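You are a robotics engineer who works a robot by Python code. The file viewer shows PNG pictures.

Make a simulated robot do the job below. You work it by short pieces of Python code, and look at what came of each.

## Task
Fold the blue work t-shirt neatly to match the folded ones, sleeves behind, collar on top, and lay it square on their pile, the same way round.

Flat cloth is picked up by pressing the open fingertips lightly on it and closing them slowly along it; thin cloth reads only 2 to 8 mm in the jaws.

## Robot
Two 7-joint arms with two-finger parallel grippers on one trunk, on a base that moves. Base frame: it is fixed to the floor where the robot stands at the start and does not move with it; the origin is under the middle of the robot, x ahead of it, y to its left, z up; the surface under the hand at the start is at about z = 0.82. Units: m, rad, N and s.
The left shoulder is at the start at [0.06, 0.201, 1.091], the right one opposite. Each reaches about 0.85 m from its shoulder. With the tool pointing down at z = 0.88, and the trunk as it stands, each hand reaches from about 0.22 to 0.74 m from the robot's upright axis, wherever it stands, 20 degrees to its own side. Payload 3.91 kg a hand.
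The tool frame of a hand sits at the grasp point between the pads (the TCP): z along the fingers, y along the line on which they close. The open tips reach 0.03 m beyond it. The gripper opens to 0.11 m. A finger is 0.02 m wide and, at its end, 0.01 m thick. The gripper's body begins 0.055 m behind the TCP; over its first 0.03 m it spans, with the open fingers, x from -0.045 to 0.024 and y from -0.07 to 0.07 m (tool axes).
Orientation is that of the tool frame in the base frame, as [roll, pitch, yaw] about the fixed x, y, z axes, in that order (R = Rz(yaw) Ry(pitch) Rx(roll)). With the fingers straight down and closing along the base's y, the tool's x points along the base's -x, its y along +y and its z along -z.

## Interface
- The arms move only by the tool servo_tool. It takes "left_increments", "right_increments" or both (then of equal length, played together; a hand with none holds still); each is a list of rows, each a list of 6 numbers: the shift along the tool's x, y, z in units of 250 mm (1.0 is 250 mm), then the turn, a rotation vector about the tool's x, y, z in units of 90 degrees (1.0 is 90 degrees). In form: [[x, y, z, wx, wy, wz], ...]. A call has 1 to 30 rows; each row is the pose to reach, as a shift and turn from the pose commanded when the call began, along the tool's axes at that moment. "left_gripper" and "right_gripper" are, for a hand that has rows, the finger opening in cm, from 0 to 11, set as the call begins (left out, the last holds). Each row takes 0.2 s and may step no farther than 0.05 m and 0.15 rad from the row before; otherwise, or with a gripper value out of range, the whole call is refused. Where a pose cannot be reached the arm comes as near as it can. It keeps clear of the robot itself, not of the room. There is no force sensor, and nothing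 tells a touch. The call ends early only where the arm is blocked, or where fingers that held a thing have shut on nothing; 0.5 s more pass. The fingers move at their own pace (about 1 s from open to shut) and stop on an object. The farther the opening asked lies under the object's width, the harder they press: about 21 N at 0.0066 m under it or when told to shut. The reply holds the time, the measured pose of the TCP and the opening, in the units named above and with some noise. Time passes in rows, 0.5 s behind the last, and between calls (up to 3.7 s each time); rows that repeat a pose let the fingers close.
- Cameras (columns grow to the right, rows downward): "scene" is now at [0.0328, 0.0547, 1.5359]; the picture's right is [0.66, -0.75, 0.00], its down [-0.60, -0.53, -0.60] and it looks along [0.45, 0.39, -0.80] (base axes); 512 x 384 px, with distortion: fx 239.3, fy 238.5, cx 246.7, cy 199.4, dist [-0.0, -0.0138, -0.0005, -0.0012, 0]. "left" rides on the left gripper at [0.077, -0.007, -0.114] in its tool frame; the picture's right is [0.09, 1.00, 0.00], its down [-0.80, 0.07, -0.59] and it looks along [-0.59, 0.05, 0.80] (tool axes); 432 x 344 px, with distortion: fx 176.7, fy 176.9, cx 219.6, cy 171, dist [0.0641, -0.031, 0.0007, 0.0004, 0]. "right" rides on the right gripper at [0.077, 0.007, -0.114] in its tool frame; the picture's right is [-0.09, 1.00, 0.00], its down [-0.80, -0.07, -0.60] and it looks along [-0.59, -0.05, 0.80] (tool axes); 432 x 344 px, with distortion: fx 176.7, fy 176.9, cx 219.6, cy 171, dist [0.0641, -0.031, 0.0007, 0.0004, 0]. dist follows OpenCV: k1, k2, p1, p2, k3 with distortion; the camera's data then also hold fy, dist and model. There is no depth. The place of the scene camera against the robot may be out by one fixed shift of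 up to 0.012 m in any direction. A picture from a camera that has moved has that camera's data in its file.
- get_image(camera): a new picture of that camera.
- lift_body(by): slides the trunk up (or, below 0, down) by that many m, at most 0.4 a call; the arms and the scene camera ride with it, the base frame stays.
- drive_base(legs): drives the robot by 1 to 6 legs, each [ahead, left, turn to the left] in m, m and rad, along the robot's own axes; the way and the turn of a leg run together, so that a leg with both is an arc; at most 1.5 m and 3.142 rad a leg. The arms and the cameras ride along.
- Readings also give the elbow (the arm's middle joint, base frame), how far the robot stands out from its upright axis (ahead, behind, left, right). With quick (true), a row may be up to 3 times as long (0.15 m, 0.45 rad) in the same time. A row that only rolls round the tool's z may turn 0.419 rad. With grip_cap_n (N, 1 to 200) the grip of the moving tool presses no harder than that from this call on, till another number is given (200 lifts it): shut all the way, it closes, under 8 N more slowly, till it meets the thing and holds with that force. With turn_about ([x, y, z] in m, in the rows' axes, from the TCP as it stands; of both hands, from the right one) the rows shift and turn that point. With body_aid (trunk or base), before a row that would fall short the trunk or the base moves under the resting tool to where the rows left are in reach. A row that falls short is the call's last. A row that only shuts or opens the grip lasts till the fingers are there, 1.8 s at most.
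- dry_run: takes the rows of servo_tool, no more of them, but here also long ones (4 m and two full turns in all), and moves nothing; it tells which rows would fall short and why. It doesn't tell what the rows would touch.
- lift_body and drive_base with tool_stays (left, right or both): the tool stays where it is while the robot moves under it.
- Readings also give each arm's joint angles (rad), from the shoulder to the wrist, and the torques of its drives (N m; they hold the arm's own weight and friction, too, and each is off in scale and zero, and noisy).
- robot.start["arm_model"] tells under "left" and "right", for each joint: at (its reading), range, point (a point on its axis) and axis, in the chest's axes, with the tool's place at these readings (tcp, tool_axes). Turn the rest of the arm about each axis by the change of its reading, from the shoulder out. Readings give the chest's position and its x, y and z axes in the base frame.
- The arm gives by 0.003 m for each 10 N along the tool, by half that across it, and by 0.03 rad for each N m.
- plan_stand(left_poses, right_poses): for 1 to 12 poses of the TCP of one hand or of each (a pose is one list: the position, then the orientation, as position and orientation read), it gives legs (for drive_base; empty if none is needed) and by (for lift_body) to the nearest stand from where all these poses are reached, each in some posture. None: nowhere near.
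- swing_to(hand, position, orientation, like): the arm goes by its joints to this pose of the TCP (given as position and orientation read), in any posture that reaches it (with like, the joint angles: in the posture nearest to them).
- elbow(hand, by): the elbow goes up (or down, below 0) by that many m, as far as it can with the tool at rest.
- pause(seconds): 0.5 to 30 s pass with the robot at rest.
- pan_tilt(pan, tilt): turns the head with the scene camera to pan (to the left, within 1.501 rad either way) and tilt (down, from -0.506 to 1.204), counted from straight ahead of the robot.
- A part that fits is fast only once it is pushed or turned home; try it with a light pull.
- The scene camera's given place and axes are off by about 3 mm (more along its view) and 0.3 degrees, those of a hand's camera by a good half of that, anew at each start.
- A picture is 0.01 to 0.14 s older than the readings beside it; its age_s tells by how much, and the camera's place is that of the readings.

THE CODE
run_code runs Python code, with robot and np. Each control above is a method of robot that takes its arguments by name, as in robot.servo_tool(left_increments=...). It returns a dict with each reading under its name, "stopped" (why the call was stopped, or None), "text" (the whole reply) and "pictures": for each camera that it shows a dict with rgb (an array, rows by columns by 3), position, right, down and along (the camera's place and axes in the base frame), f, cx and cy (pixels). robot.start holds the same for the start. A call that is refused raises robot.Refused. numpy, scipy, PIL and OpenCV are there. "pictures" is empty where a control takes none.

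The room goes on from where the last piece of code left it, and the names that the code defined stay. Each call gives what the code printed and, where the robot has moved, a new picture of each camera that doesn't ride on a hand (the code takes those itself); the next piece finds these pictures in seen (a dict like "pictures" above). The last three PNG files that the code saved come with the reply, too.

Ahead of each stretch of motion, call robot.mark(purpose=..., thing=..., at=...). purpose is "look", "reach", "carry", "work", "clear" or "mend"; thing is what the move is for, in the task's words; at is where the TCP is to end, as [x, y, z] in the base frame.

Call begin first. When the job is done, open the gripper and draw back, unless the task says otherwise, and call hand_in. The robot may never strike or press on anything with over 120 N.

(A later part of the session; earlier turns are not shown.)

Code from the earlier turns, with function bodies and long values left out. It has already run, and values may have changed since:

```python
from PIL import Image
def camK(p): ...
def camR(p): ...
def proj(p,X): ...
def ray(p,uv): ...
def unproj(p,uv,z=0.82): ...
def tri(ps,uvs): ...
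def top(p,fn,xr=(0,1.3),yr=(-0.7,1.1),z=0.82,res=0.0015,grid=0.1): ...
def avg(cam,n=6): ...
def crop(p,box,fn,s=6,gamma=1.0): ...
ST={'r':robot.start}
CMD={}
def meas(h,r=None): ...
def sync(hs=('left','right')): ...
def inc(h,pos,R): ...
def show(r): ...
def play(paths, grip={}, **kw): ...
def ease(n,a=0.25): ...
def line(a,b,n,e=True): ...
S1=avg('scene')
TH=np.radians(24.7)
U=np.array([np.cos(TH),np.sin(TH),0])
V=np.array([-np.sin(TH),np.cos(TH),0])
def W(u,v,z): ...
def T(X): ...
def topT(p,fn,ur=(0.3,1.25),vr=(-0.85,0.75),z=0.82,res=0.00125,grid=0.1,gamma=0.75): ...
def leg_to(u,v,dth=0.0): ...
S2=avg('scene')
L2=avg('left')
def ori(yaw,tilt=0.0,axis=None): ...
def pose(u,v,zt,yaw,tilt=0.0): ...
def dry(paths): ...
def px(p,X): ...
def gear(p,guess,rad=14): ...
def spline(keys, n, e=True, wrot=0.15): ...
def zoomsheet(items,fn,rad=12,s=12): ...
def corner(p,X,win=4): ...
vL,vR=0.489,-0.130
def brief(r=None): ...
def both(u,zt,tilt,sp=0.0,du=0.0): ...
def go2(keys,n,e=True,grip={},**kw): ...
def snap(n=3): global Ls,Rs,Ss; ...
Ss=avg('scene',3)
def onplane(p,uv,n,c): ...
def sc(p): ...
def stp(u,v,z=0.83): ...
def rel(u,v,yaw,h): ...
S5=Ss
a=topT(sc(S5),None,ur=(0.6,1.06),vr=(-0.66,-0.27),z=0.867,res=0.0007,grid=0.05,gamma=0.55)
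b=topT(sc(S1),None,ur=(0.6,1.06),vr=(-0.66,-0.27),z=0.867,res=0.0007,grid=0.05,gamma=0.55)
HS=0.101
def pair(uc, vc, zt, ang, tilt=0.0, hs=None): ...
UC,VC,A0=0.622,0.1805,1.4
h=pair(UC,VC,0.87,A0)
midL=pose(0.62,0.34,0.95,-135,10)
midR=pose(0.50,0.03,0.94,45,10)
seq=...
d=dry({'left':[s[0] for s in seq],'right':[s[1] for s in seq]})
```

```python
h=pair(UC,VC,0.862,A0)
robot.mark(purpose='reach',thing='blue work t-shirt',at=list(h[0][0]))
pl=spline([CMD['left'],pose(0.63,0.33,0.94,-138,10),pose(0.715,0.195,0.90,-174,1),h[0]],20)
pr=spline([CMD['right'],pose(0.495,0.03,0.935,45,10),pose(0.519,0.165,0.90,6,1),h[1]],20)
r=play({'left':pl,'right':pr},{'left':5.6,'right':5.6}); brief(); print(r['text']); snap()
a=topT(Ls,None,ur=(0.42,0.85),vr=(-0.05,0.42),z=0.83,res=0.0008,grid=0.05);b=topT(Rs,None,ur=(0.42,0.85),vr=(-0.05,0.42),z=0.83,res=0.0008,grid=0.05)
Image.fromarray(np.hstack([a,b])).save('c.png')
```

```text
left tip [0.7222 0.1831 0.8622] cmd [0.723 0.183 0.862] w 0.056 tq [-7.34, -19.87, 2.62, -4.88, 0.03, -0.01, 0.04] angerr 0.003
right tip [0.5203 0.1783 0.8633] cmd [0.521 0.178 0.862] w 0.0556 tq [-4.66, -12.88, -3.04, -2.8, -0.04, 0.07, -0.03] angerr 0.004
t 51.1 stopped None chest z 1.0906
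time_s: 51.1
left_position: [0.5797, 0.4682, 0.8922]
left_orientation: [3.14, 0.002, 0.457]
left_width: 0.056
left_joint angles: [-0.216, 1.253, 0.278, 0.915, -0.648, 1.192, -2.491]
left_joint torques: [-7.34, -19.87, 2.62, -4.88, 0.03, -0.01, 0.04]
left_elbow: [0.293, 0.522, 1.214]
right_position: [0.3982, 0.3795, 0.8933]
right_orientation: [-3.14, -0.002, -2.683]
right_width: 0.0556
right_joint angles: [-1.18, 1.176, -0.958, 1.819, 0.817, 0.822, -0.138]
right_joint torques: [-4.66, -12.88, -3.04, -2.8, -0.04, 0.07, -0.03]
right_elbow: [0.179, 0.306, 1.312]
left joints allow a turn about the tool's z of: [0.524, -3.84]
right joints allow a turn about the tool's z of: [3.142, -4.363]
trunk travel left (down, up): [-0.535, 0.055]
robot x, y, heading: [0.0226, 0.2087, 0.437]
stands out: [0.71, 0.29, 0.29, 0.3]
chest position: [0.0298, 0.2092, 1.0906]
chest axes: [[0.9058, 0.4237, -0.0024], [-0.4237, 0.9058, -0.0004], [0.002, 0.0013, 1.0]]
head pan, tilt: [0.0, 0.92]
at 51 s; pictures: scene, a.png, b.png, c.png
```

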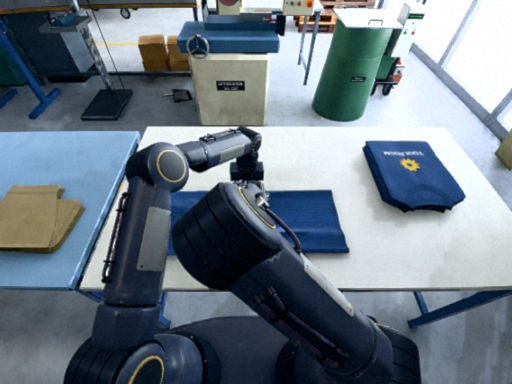

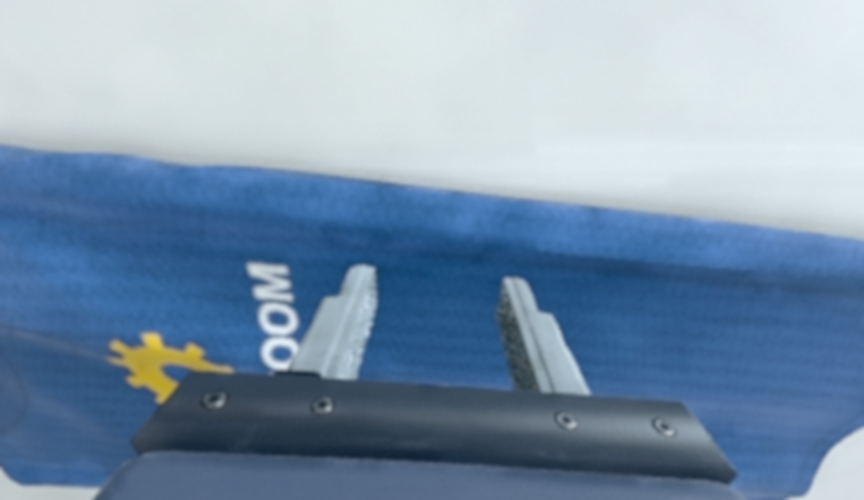

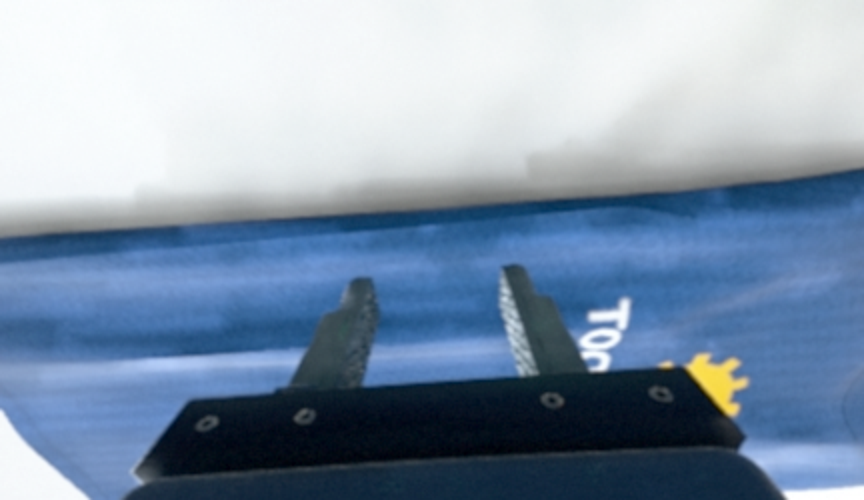

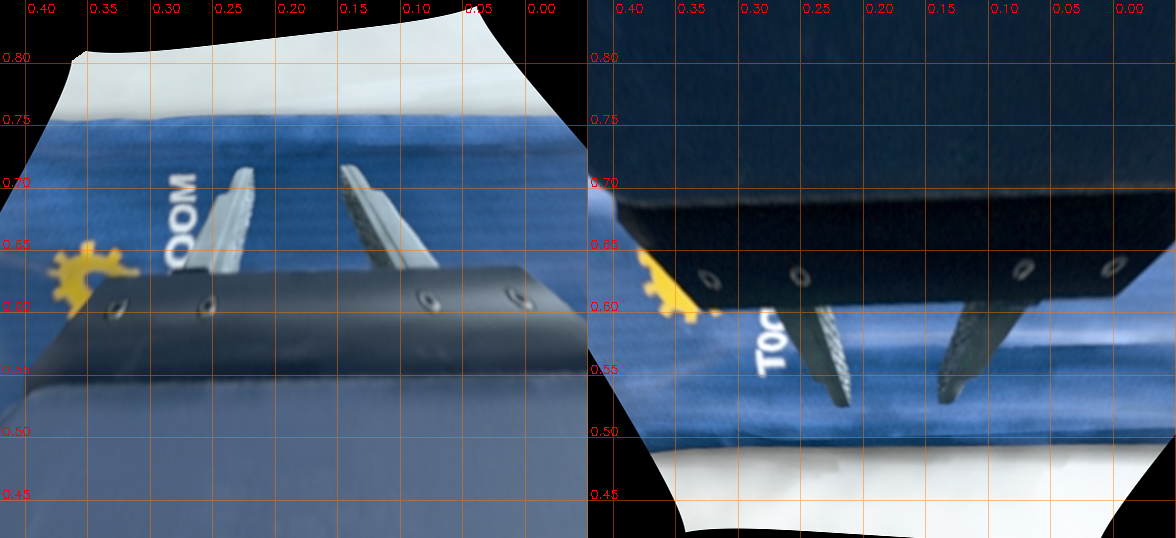

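```python
UC,VC,A0,HS=0.626,0.185,1.4,0.103
seq=[pair(UC,VC,0.823,A0),pair(UC,VC,0.92,A0),pair(UC,VC,1.0,A0),pair(UC,VC,1.08,A0),pair(UC,VC,1.15,10),pair(0.61,VC,1.2,30),pair(0.60,VC,1.22,55),pair(0.58,VC,1.24,90)]
d=dry({'left':[s[0] for s in seq],'right':[s[1] for s in seq]})
if 'every row is in reach' in d['text']:
    g=pair(UC,VC,0.8215,A0)
    robot.mark(purpose='reach',thing='blue work t-shirt',at=list(g[0][0]))
    r=play({'left':line(CMD['left'],g[0],6),'right':line(CMD['right'],g[1],6)}); brief(); snap()
```

```text
left hand would fall short: row 5 (row 5: the arm is stretched; short by 0.012 m and 0.017 rad; another posture of the arm reaches the last pose; with body_aid the robot looks for a place from which the rows are in reach)
at 51 s; pictures: scene
```

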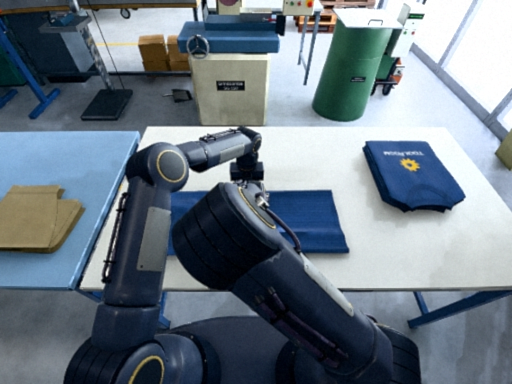

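```python
LIFT=[(UC,VC,0.90,A0),(0.618,VC,1.0,A0),(0.604,VC,1.08,3),(0.588,VC,1.16,8),(0.578,VC,1.205,28),(0.57,VC,1.23,58),(0.565,VC,1.24,90)]
seq=[pair(UC,VC,0.823,A0)]+[pair(*k) for k in LIFT]
d=dry({'left':[s[0] for s in seq],'right':[s[1] for s in seq]})
if 'every row is in reach' in d['text']:
    g=pair(UC,VC,0.8215,A0)
    robot.mark(purpose='reach',thing='blue work t-shirt',at=list(g[0][0]))
    r=play({'left':line(CMD['left'],g[0],6),'right':line(CMD['right'],g[1],6)}); brief(); snap()
```

```text
every row is in reach
left tip [0.7279 0.1872 0.8245] cmd [0.729  0.1875 0.8215] w 0.056 tq [-5.42, -16.92, 1.59, -4.32, -0.25, 0.01, -0.01] angerr 0.002
right tip [0.5225 0.1829 0.825 ] cmd [0.523  0.1825 0.8215] w 0.0552 tq [-3.72, -11.25, -1.34, -2.35, 0.06, 0.08, 0.01] angerr 0.003
t 52.6 stopped None chest z 1.091
at 53 s; pictures: scene, a.png, b.png, c.png
```

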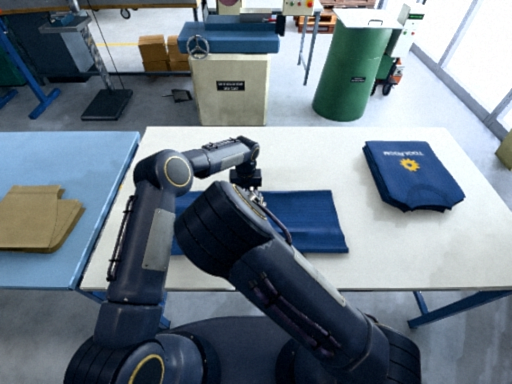

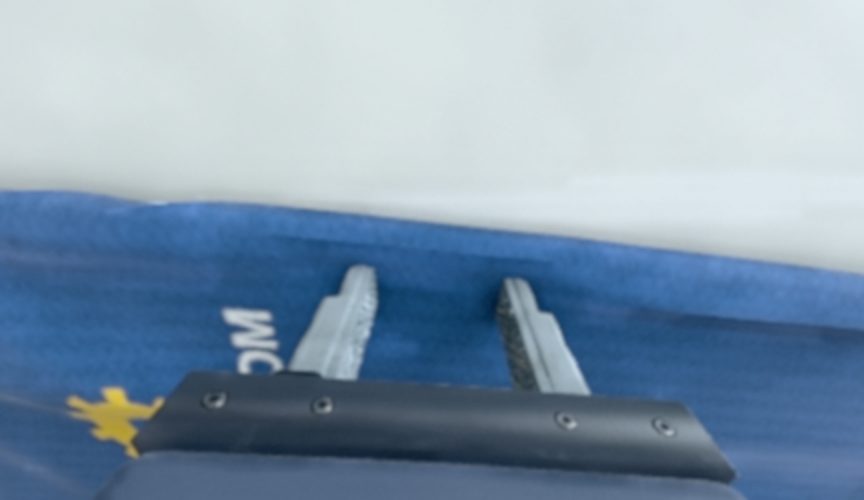

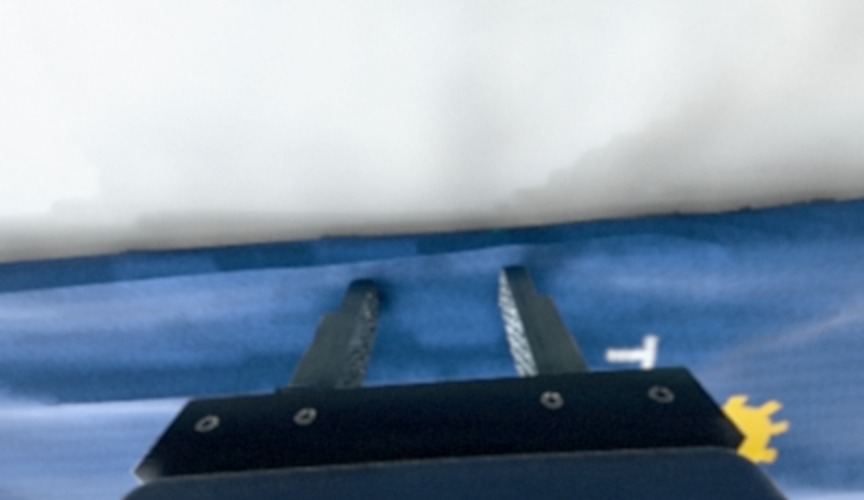

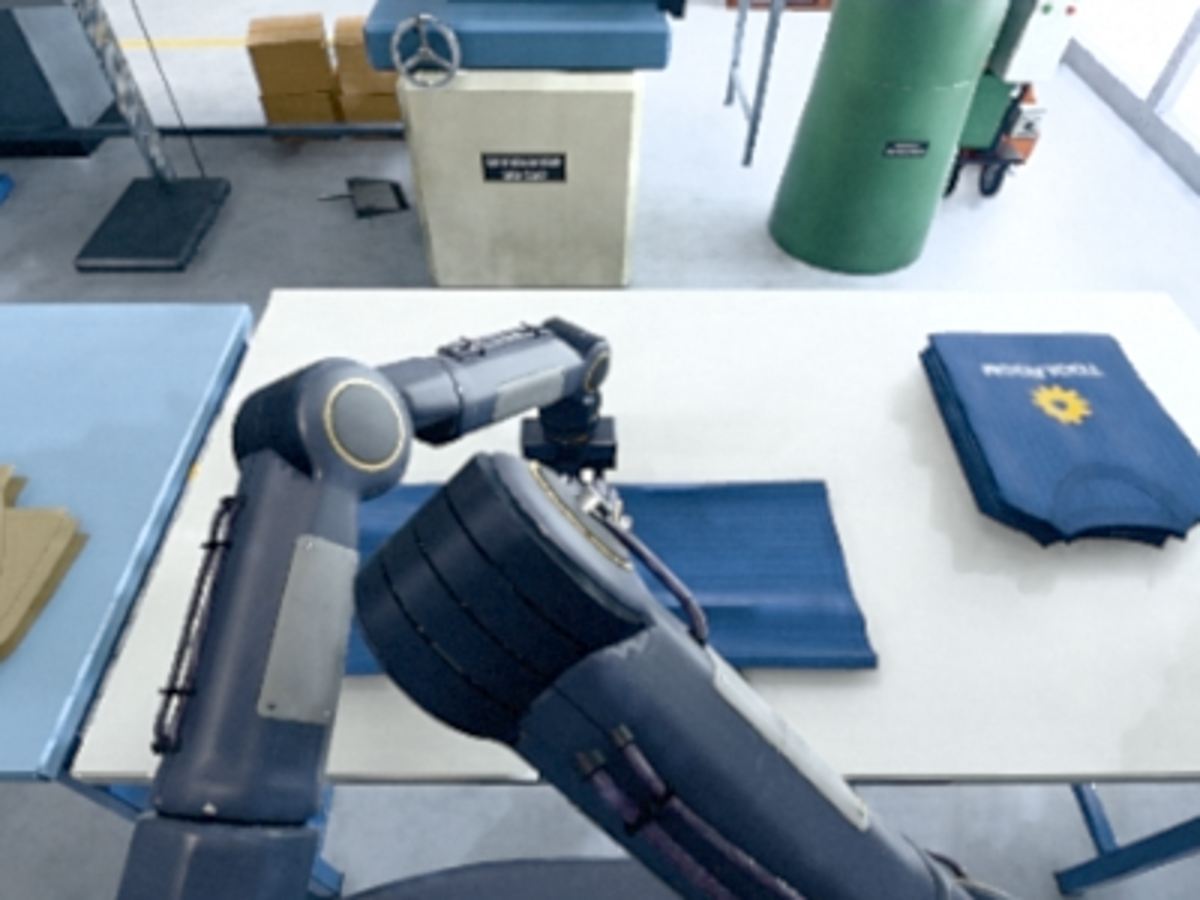

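```python
robot.mark(purpose='work',thing='blue work t-shirt',at=list(CMD['left'][0]))
r=play({'left':[CMD['left']],'right':[CMD['right']]},{'left':0.0,'right':0.0},grip_cap_n=7); brief(); snap()
```

```text
left tip [0.7287 0.188  0.8255] cmd [0.729  0.1875 0.8215] w 0.0132 tq [-5.23, -15.08, 1.79, -3.06, 0.14, -0.03, 0.01] angerr 0.003
right tip [0.523  0.1835 0.825 ] cmd [0.523  0.1825 0.8215] w 0.012 tq [-3.3, -11.57, -1.63, -0.97, -0.04, -0.01, -0.06] angerr 0.005
t 57.8 stopped None chest z 1.0907
at 58 s; pictures: scene, a.png, b.png, c.png
```

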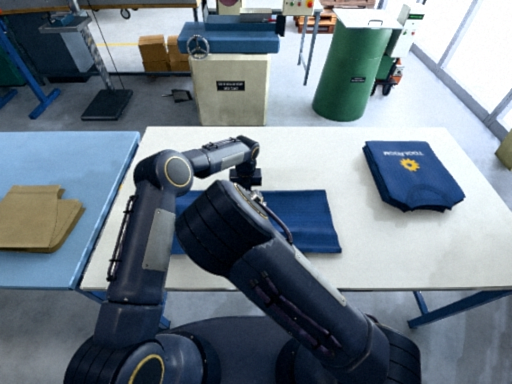

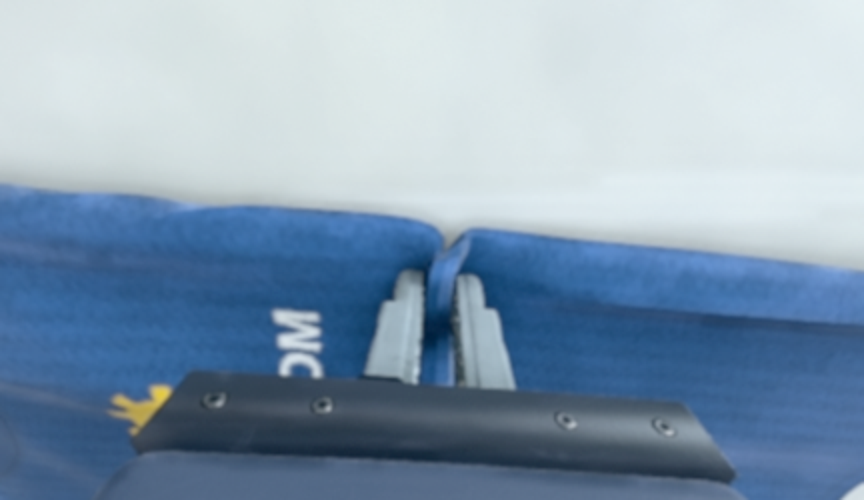

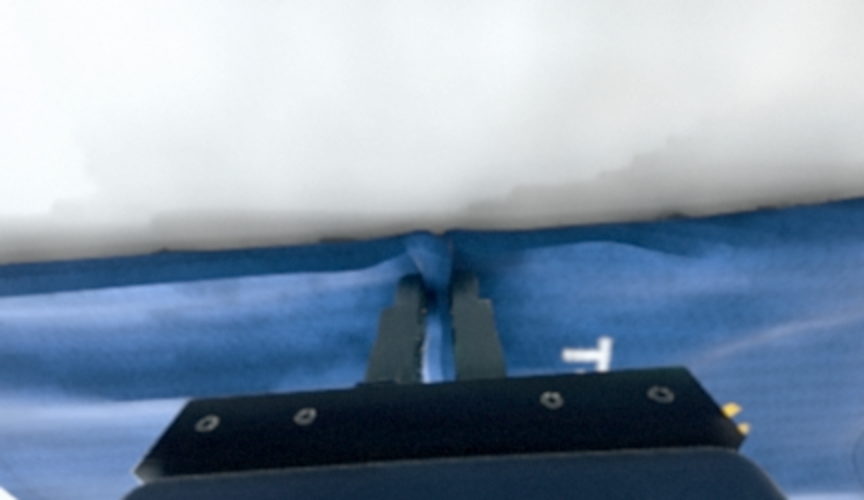

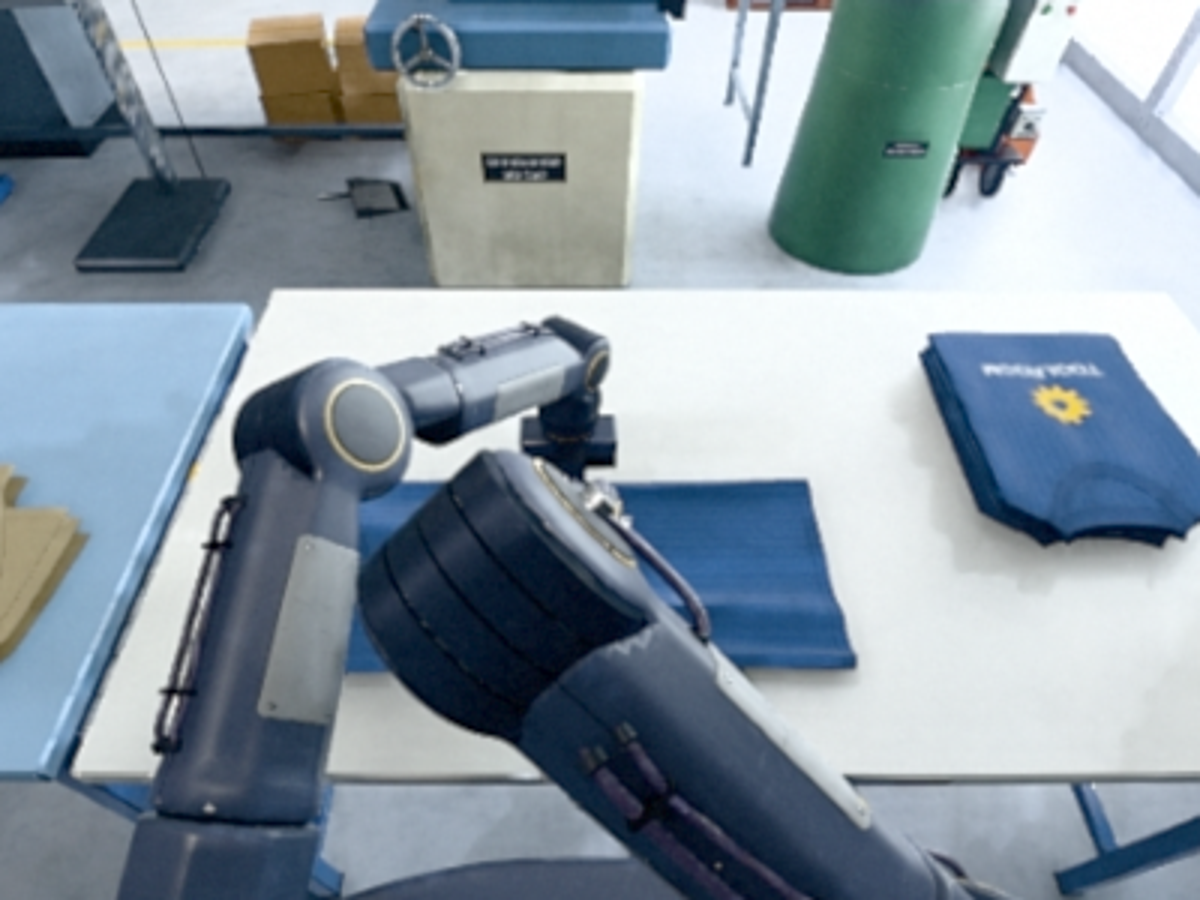

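```python
from scipy.interpolate import PchipInterpolator
PS={'k':np.array([UC,VC,0.8215,A0,0.0,HS])}
def ppath(keys,n,e=True):
    K=np.array([PS['k']]+[list(k) for k in keys],float)
    d=np.r_[0,[np.linalg.norm(K[i+1,:3]-K[i,:3])+0.2*np.radians(np.linalg.norm(K[i+1,3:5]-K[i,3:5]))+1e-6 for i in range(len(K)-1)]]
    s=np.cumsum(d);s/=s[-1]; f=PchipInterpolator(s,K)
    t=np.clip(ease(n) if e else np.arange(1,n+1)/n,0,1)
    return [f(x) for x in t]
def pgo(keys,n,grip={},e=True,check=True,**kw):
    ks=ppath(keys,n,e); ps=[pair(*k) for k in ks]
    paths={'left':[p[0] for p in ps],'right':[p[1] for p in ps]}
    if check:
        d=dry(paths)
        if 'every row is in reach' not in d['text']: return None
    r=play(paths,grip,**kw); PS['k']=ks[-1]; return r
H2=0.1045
robot.mark(purpose='carry',thing='blue work t-shirt',at=list(pair(0.58,VC,1.195,15)[0][0]))
r=pgo([(UC,VC,0.90,A0,0,H2),(0.618,VC,1.0,A0,0,H2),(0.604,VC,1.08,3,0,H2),(0.588,VC,1.16,7,0,H2),(0.58,VC,1.195,15,0,H2)],18,{'left':0.0,'right':0.0},grip_cap_n=200)
brief(); snap()
```

```text
every row is in reach
left tip [0.6809 0.2124 1.1956] cmd [0.6809 0.212  1.195 ] w 0.0076 tq [-6.85, -16.93, 1.04, -5.53, -0.08, 0.04, 0.02] angerr 0.003
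right tip [0.4791 0.1576 1.1958] cmd [0.4791 0.158  1.195 ] w 0.0076 tq [-2.92, -6.82, -1.99, -6.07, -0.04, 0.07, -0.03] angerr 0.003
t 62.6 stopped None chest z 1.0909
at 63 s; pictures: scene, a.png, b.png, c.png
```

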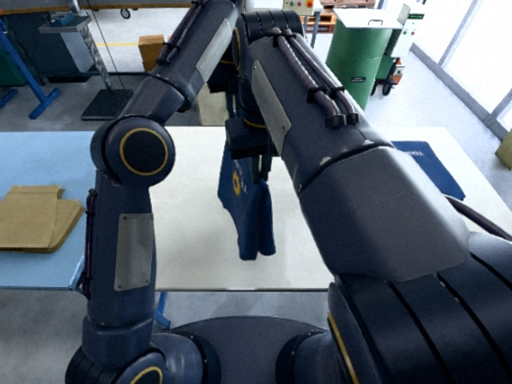

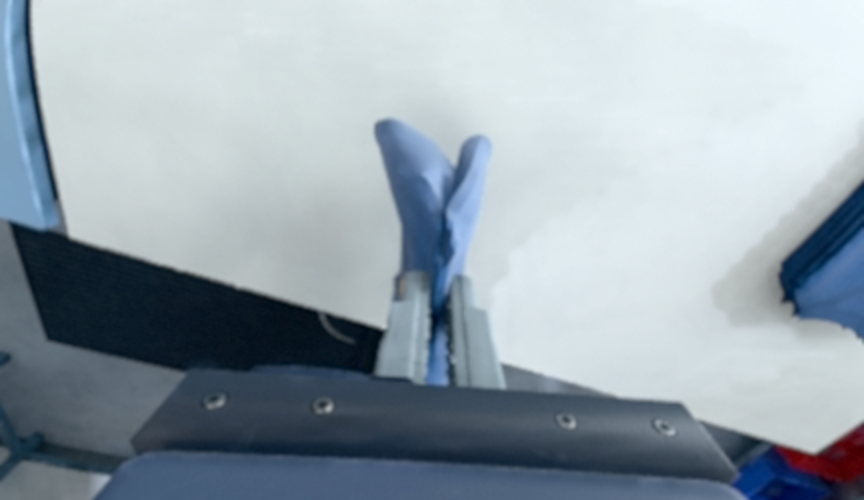

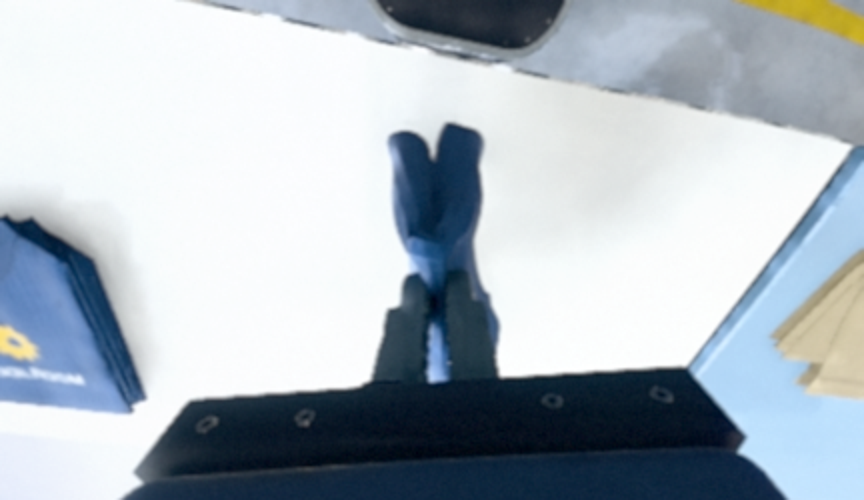

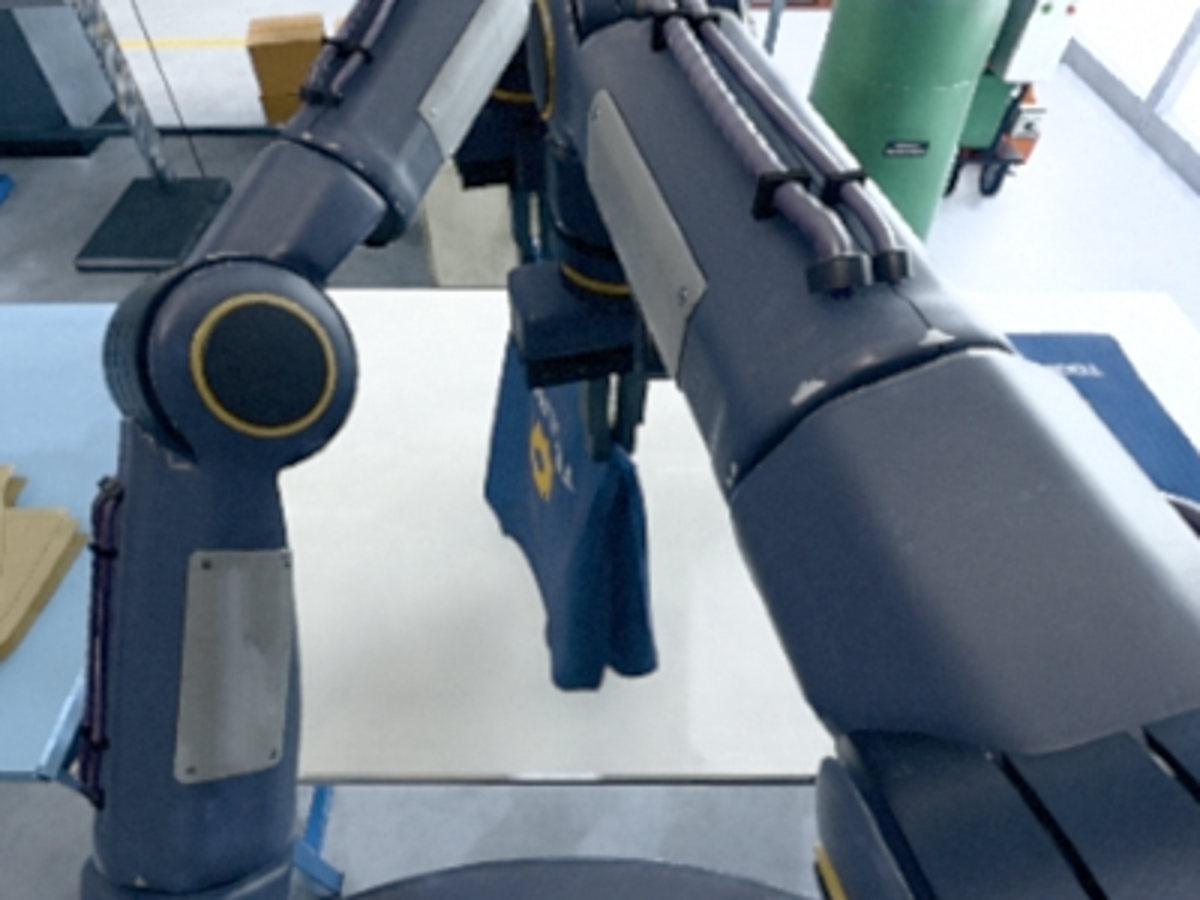

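```python
robot.mark(purpose='carry',thing='blue work t-shirt',at=list(pair(0.565,0.18,1.245,90)[0][0]))
r=pgo([(0.572,0.183,1.228,50,0,H2),(0.565,0.18,1.245,90,0,H2)],16)
brief(); print(r['text']); snap()
```

```text
every row is in reach
left tip [0.5645 0.285  1.2449] cmd [0.565  0.2845 1.245 ] w 0.0076 tq [-4.28, -10.18, 1.59, -6.54, -0.06, 0.14, 0.08] angerr 0.004
right tip [0.565  0.0758 1.2458] cmd [0.565  0.0755 1.245 ] w 0.0072 tq [-4.1, -7.79, -0.43, -6.3, 0.03, 0.01, -0.02] angerr 0.006
t 66.8 stopped None chest z 1.091
time_s: 66.8
left_position: [0.3937, 0.4948, 1.2749]
left_orientation: [3.14, 0.002, 2.005]
left_width: 0.0076
left_joint angles: [-0.443, 0.426, 0.131, 1.066, -0.36, 1.827, -1.07]
left_joint torques: [-4.28, -10.18, 1.59, -6.54, -0.06, 0.14, 0.08]
left_elbow: [0.09, 0.514, 1.401]
right_position: [0.4818, 0.305, 1.2758]
right_orientation: [3.136, 0.002, -1.14]
right_width: 0.0072
right_joint angles: [-1.047, 0.564, -0.981, 1.061, 0.119, 1.794, -1.407]
right_joint torques: [-4.1, -7.79, -0.43, -6.3, 0.03, 0.01, -0.02]
right_elbow: [0.228, 0.133, 1.413]
left joints allow a turn about the tool's z of: [2.094, -4.363]
right joints allow a turn about the tool's z of: [4.887, -1.745]
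trunk travel left (down, up): [-0.535, 0.055]
robot x, y, heading: [0.0226, 0.2087, 0.437]
stands out: [0.51, 0.29, 0.33, 0.3]
chest position: [0.0293, 0.2088, 1.091]
chest axes: [[0.9058, 0.4237, -0.0018], [-0.4237, 0.9058, -0.0003], [0.0015, 0.001, 1.0]]
head pan, tilt: [0.0, 0.92]
at 67 s; pictures: scene, a.png, b.png, c.png
```

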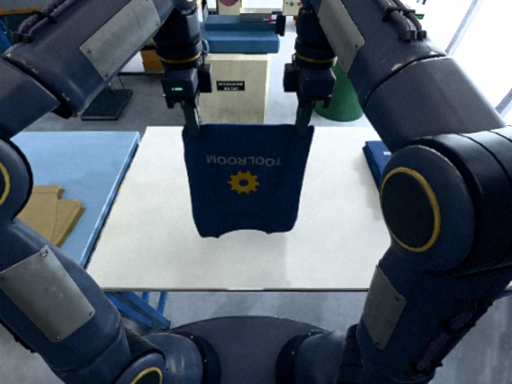

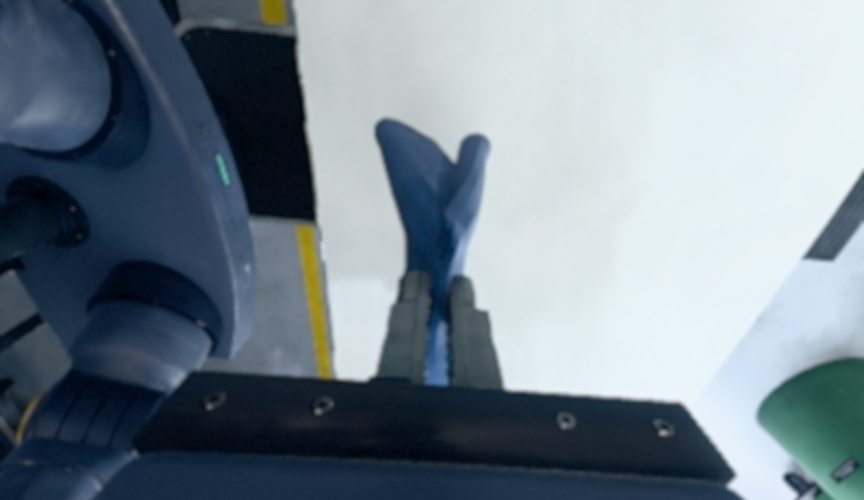

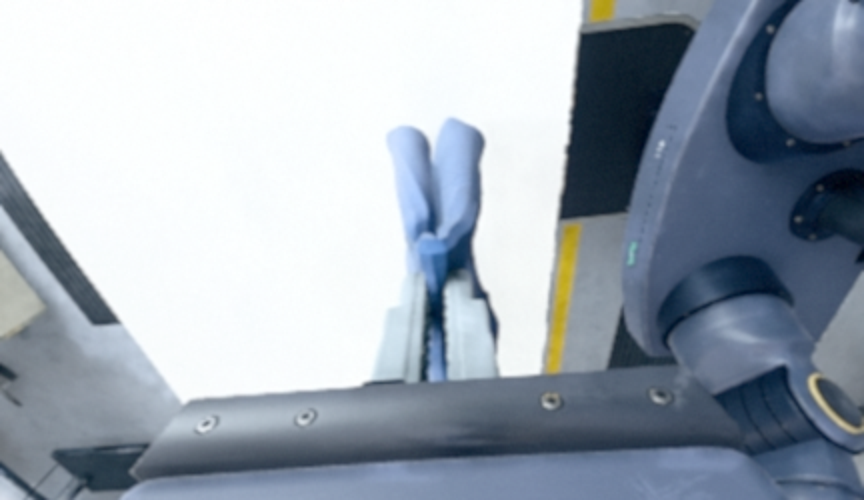

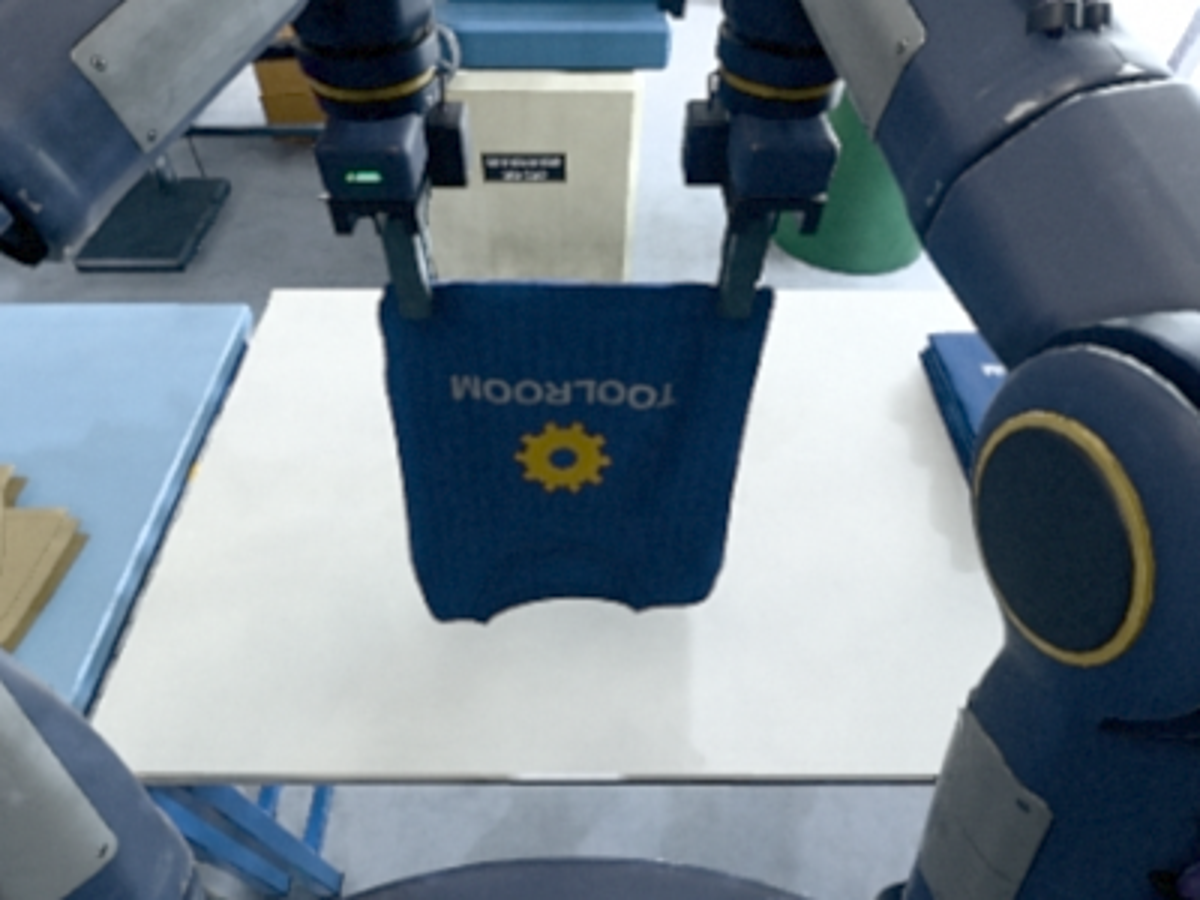

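```python
def uz(p,uv):
    d=T(ray(p,uv)[0]); o=T(p['position']); return o,d
for z in (0.80,0.85,0.9,0.95):
    print(z,[round(float(T(unproj(p,[uv],z))[0][0]-0.1077),3) for p,uv in ((sc(S2),(250,316)),(Ls,(255/2,270/2)),(Rs,(622/2,285/2)))])
print('edge',T(unproj(Ls,[(306/2,130/2)],0.82)),T(unproj(Rs,[(570/2,130/2)],0.82)))
for rel_u,tilt in ((0.80,25),(0.81,28),(0.82,32),(0.83,36),(0.85,42),(0.86,48)):
    s=[pair(0.108+0.55,0.18,1.15,90,10,H2),pair(0.108+0.7,0.18,1.0,90,20,H2),pair(0.108+rel_u,0.18,0.888,90,tilt,H2)]
    print(rel_u,tilt,end=' ');dry({'left':[k[0] for k in s],'right':[k[1] for k in s]})
```

```text
0.8 [0.207, 0.149, 0.142]
0.85 [0.198, 0.174, 0.168]
0.9 [0.188, 0.2, 0.194]
0.95 [0.178, 0.226, 0.22]
edge [[0.38208638 0.28486667 0.82      ]] [[0.38310886 0.07638747 0.82      ]]
0.8 25 every row is in reach
0.81 28 every row is in reach
0.82 32 every row is in reach
0.83 36 every row is in reach
0.85 42 every row is in reach
0.86 48 every row is in reach
at 71 s; pictures: scene
```

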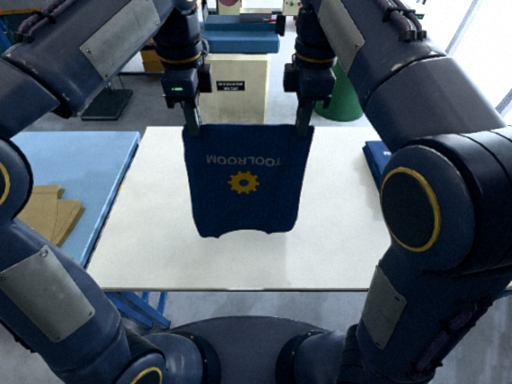

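```python
crop(Ls,(0,0,170,230),'a.png',5,0.55);crop(Rs,(262,0,432,230),'b.png',5,0.7)
X,e=tri([Ls,Rs],[(222/2-.25,170/2-.25),(632/2-.25,253/2-.25)]);print('LED',T(X)-[0.1077,0.18,0],e)
for nm,p in (('L',Ls),('R',Rs)): print(nm,T(p['position']))
```

```text
LED [0.17951561 0.05727543 0.87881227] [array([ 0.6, -0. ]), array([0.5, 0. ])]
L [0.5582411  0.36271487 1.39      ]
R [ 0.55855637 -0.00194713  1.3902    ]
at 71 s; pictures: a.png, b.png
```

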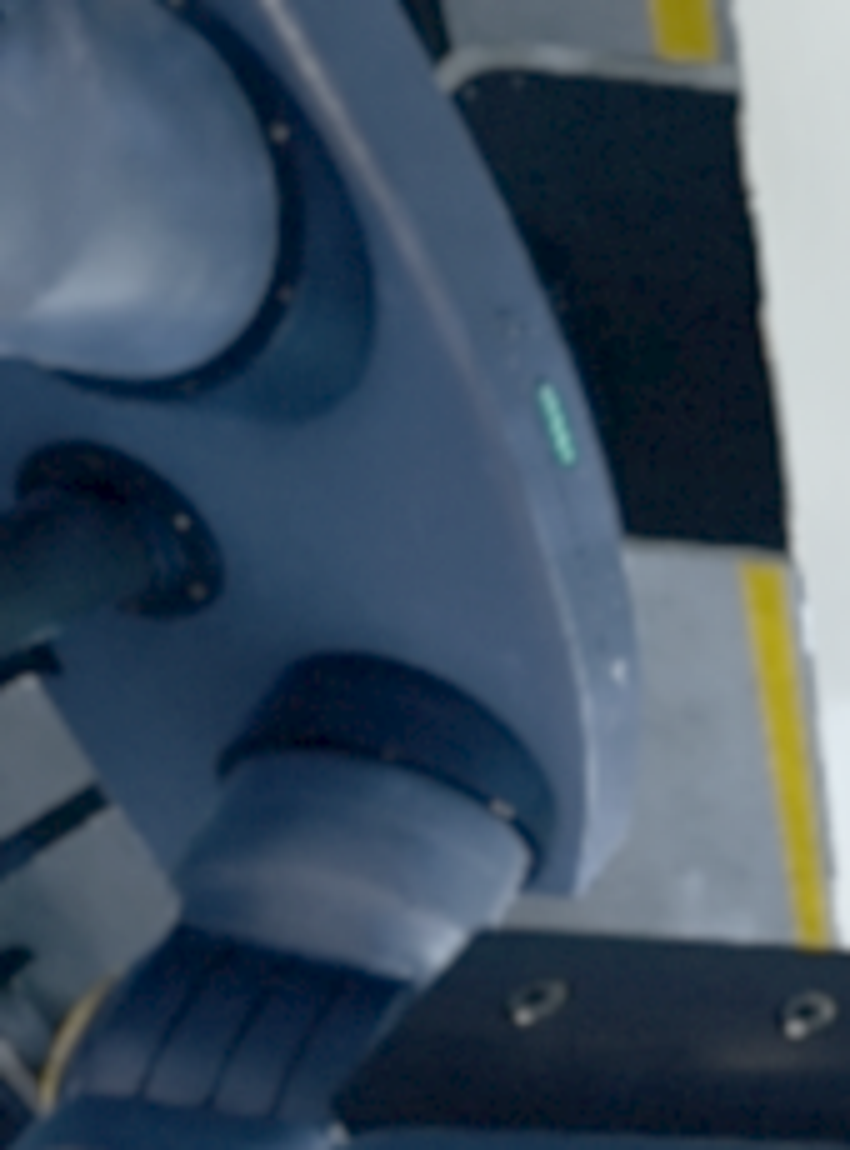

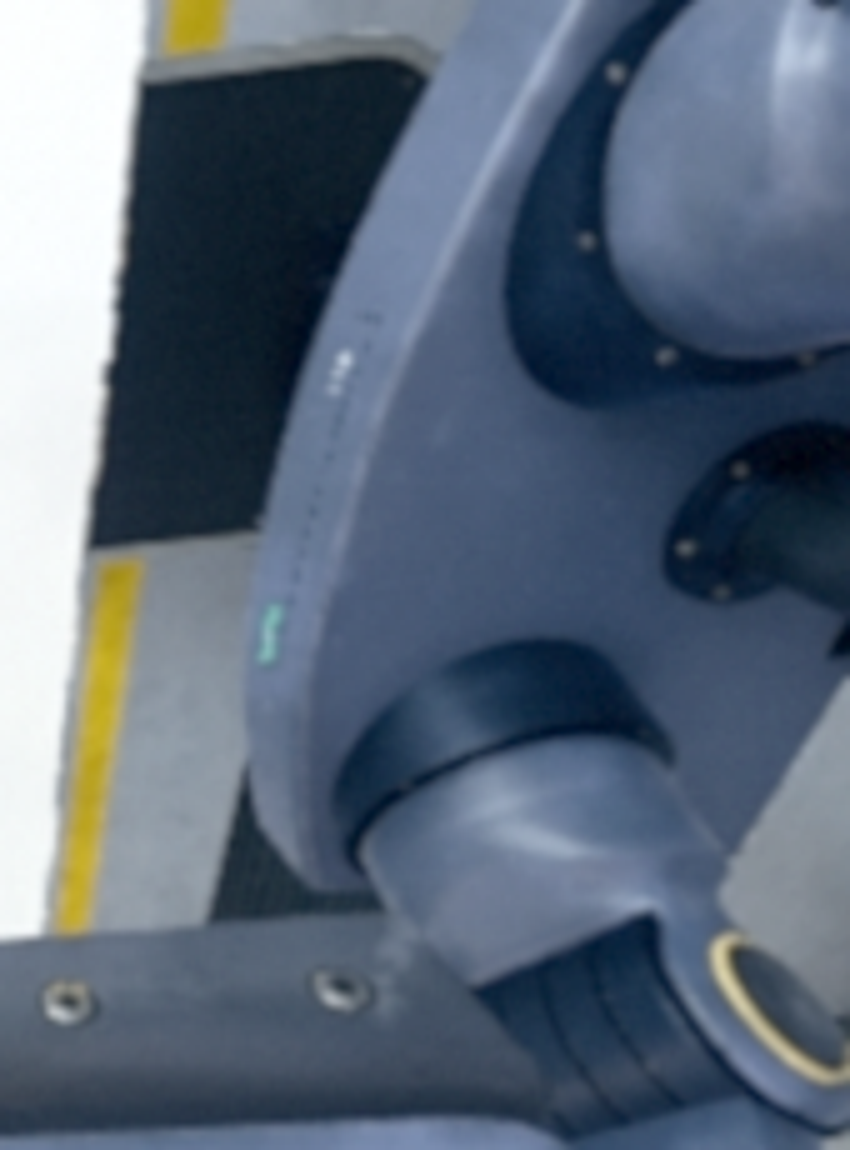

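```python
for z in (0.1,0.2,0.3):
    print(z,T(unproj(Ls,[(120/2*2-5,50/5*1.0)],z))[0]-[0.1077,0.18,0],T(unproj(Rs,[(262+300/5,40/5)],z))[0]-[0.1077,0.18,0], T(unproj(Ls,[(700/5,548/5)],z))[0]-[0.1077,0.18,0])
print('leg foot',T(unproj(sc(S1),[(690/2,610/2),(702/2,616/2)],0.0)),T(unproj(sc(S2),[(409,323),(412,327)],0.0)))
print('leg top',onplane(sc(S1),[(775/2,494/2),(811/2,484/2)],U,0.41))
Sq=sc(Ss)
def cpx(x,y): return (56+x/3-1/3,30+y/3-1/3)
print('hang',onplane(Sq,[cpx(381,300),cpx(774,295),cpx(563,457),cpx(487,624),cpx(638,611),cpx(430,615),cpx(712,595),cpx(410,301),cpx(738,301)],U,0.555))
```

```text
0.1 [-0.1148258   0.24242543  0.1       ] [-0.10612765 -0.24947718  0.1       ] [-0.0781968 -0.2783146  0.1      ]
0.2 [-0.07099891  0.2377967   0.2       ] [-0.06295729 -0.2442431   0.2       ] [-0.03720936 -0.24257588  0.2       ]
0.3 [-0.02717202  0.23316798  0.3       ] [-0.01978693 -0.23900903  0.3       ] [ 0.00377807 -0.20683716  0.3       ]
leg foot [[ 0.43656931 -0.76533021  0.        ]
 [ 0.40968139 -0.79145238  0.        ]] [[ 0.43574282 -0.76797208  0.        ]
 [ 0.41440323 -0.7773833   0.        ]]
leg top [[ 0.41       -0.69202722  0.73702436]
 [ 0.41       -0.77931531  0.73575679]]
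hang [[0.555      0.30247577 1.25189072]
 [0.555      0.0525773  1.25701085]
 [0.555      0.1879305  1.10087179]
 [0.555      0.27630161 0.8165427 ]
 [0.555      0.10916227 0.8480004 ]
 [0.555      0.33705531 0.83673227]
 [0.555      0.03411822 0.88297084]
 [0.555      0.28406826 1.25121448]
 [0.555      0.07452932 1.2523275 ]]
at 71 s; pictures: none, as the robot has not moved
```

```python
L=leg_to(0.186,-0.46); print(L)
robot.mark(purpose='carry',thing='blue work t-shirt',at=list(W(0.643,-0.356,1.275)))
r=robot.drive_base(legs=[L]); ST['r']=r; print(r['text']); sync()
x,y,h=r['robot x, y, heading']; print(T([x,y,0]),h-TH); brief(); snap(5)
```

```text
[0.07636897587762521, -0.6403910088829949, -0.005903674757400612]
time_s: 75.1
left_position: [0.7359, -0.0534, 1.2753]
left_orientation: [-3.142, 0.002, 2.004]
left_width: 0.0076
left_joint angles: [-0.443, 0.429, 0.131, 1.063, -0.36, 1.831, -1.07]
left_joint torques: [-3.85, -10.23, 1.69, -6.55, -0.05, 0.12, 0.05]
left_elbow: [0.433, -0.034, 1.401]
right_position: [0.8237, -0.2433, 1.2757]
right_orientation: [3.138, 0.003, -1.141]
right_width: 0.0072
right_joint angles: [-1.049, 0.562, -0.983, 1.063, 0.119, 1.792, -1.405]
right_joint torques: [-3.9, -7.58, -0.48, -6.46, -0.04, 0.02, -0.06]
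right_elbow: [0.57, -0.415, 1.413]
trunk travel left (down, up): [-0.535, 0.055]
robot x, y, heading: [0.3661, -0.3428, 0.436]
stands out: [0.51, 0.29, 0.33, 0.3]
chest position: [0.3713, -0.3393, 1.091]
chest axes: [[0.9057, 0.424, -0.0019], [-0.424, 0.9057, -0.0001], [0.0017, 0.0008, 1.0]]
head pan, tilt: [0.0, 0.92]
[ 0.18936001 -0.46441774  0.        ] 0.004903674757400611
left tip [ 0.6463 -0.3561  1.2453] cmd [ 0.6463 -0.3561  1.2453] w 0.0076 tq [-3.85, -10.23, 1.69, -6.55, -0.05, 0.12, 0.05] angerr 0.0
right tip [ 0.6466 -0.5651  1.2457] cmd [ 0.6466 -0.5651  1.2457] w 0.0072 tq [-3.9, -7.58, -0.48, -6.46, -0.04, 0.02, -0.06] angerr 0.0
t 75.1 stopped None chest z 1.091
at 76 s; pictures: scene, a.png, b.png, c.png
```

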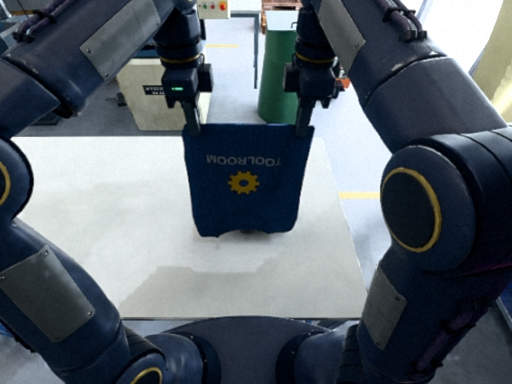

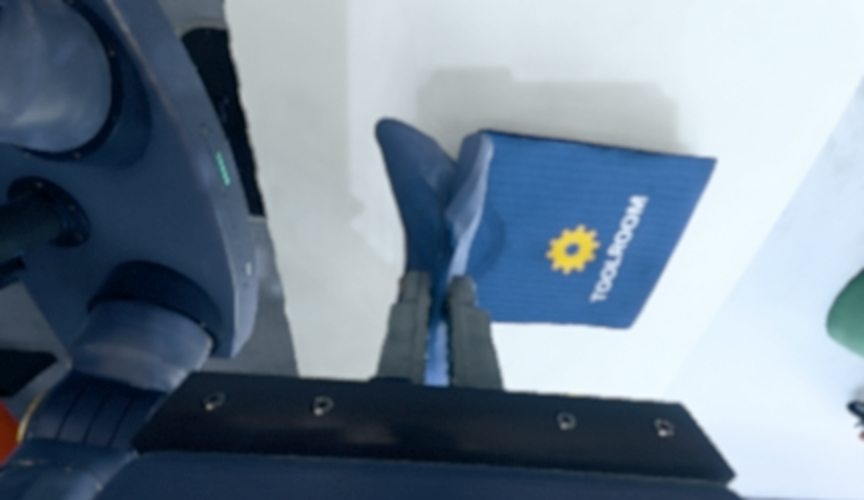

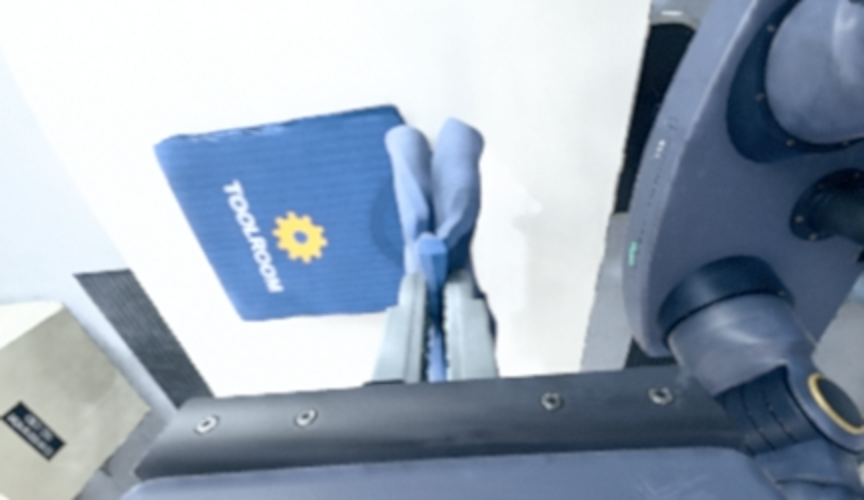

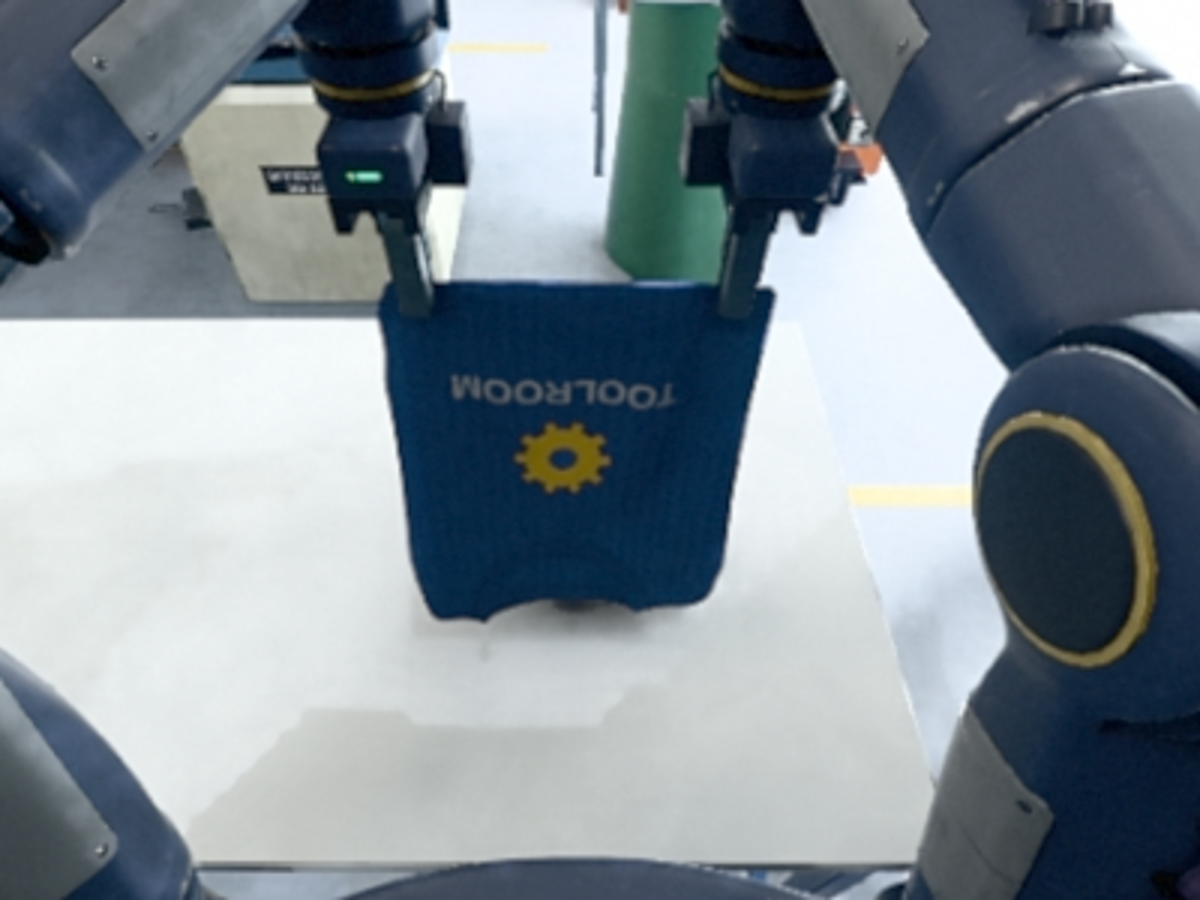

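```python
LP,RP,SP=Ls,Rs,Ss
g=[gear(p,W(0.858,-0.465,0.867),22) for p in (Ls,Rs)]; X,e=tri([Ls,Rs],g); print('pile gear',T(X),e)
h2=lambda x,y:(x/2-.25,y/2-.25)
for nm,a,b in (('far left',h2(716,158),h2(244,320)),('far right',h2(630,327),h2(155,146))):
    X,e=tri([Ls,Rs],[a,b]); print(nm,T(X),e)
a=topT(Ls,None,ur=(0.55,1.06),vr=(-0.66,-0.27),z=0.867,res=0.0007,grid=0.05,gamma=0.7)
b=topT(Rs,None,ur=(0.55,1.06),vr=(-0.66,-0.27),z=0.867,res=0.0007,grid=0.05,gamma=0.9)
Image.fromarray(np.hstack([a,b])).save('a.png')
print('L front corner',onplane(Ls,[h2(378,122),h2(480,134)],V,-0.325))
print('R front corner',onplane(Rs,[h2(452,119),h2(482,134),h2(388,132),h2(420,130)],V,-0.595))
```

```text
pile gear [ 0.86263198 -0.47027854  0.86583803] [array([0.5, 0.1]), array([ 0.5, -0.1])]
far left [ 1.0058001  -0.33497973  0.86622942] [array([0.1, 0. ]), array([ 0.1, -0. ])]
far right [ 1.00435094 -0.59969459  0.8681317 ] [array([0.2, 0.1]), array([ 0.3, -0. ])]
L front corner [[ 0.57618794 -0.325       0.93054654]
 [ 0.68810247 -0.325       0.93909986]]
R front corner [[ 0.62609153 -0.595       0.84063761]
 [ 0.60312775 -0.595       1.00457252]
 [ 0.70271708 -0.595       0.90867193]
 [ 0.66478882 -0.595       0.92133828]]
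at 76 s; pictures: a.png
```

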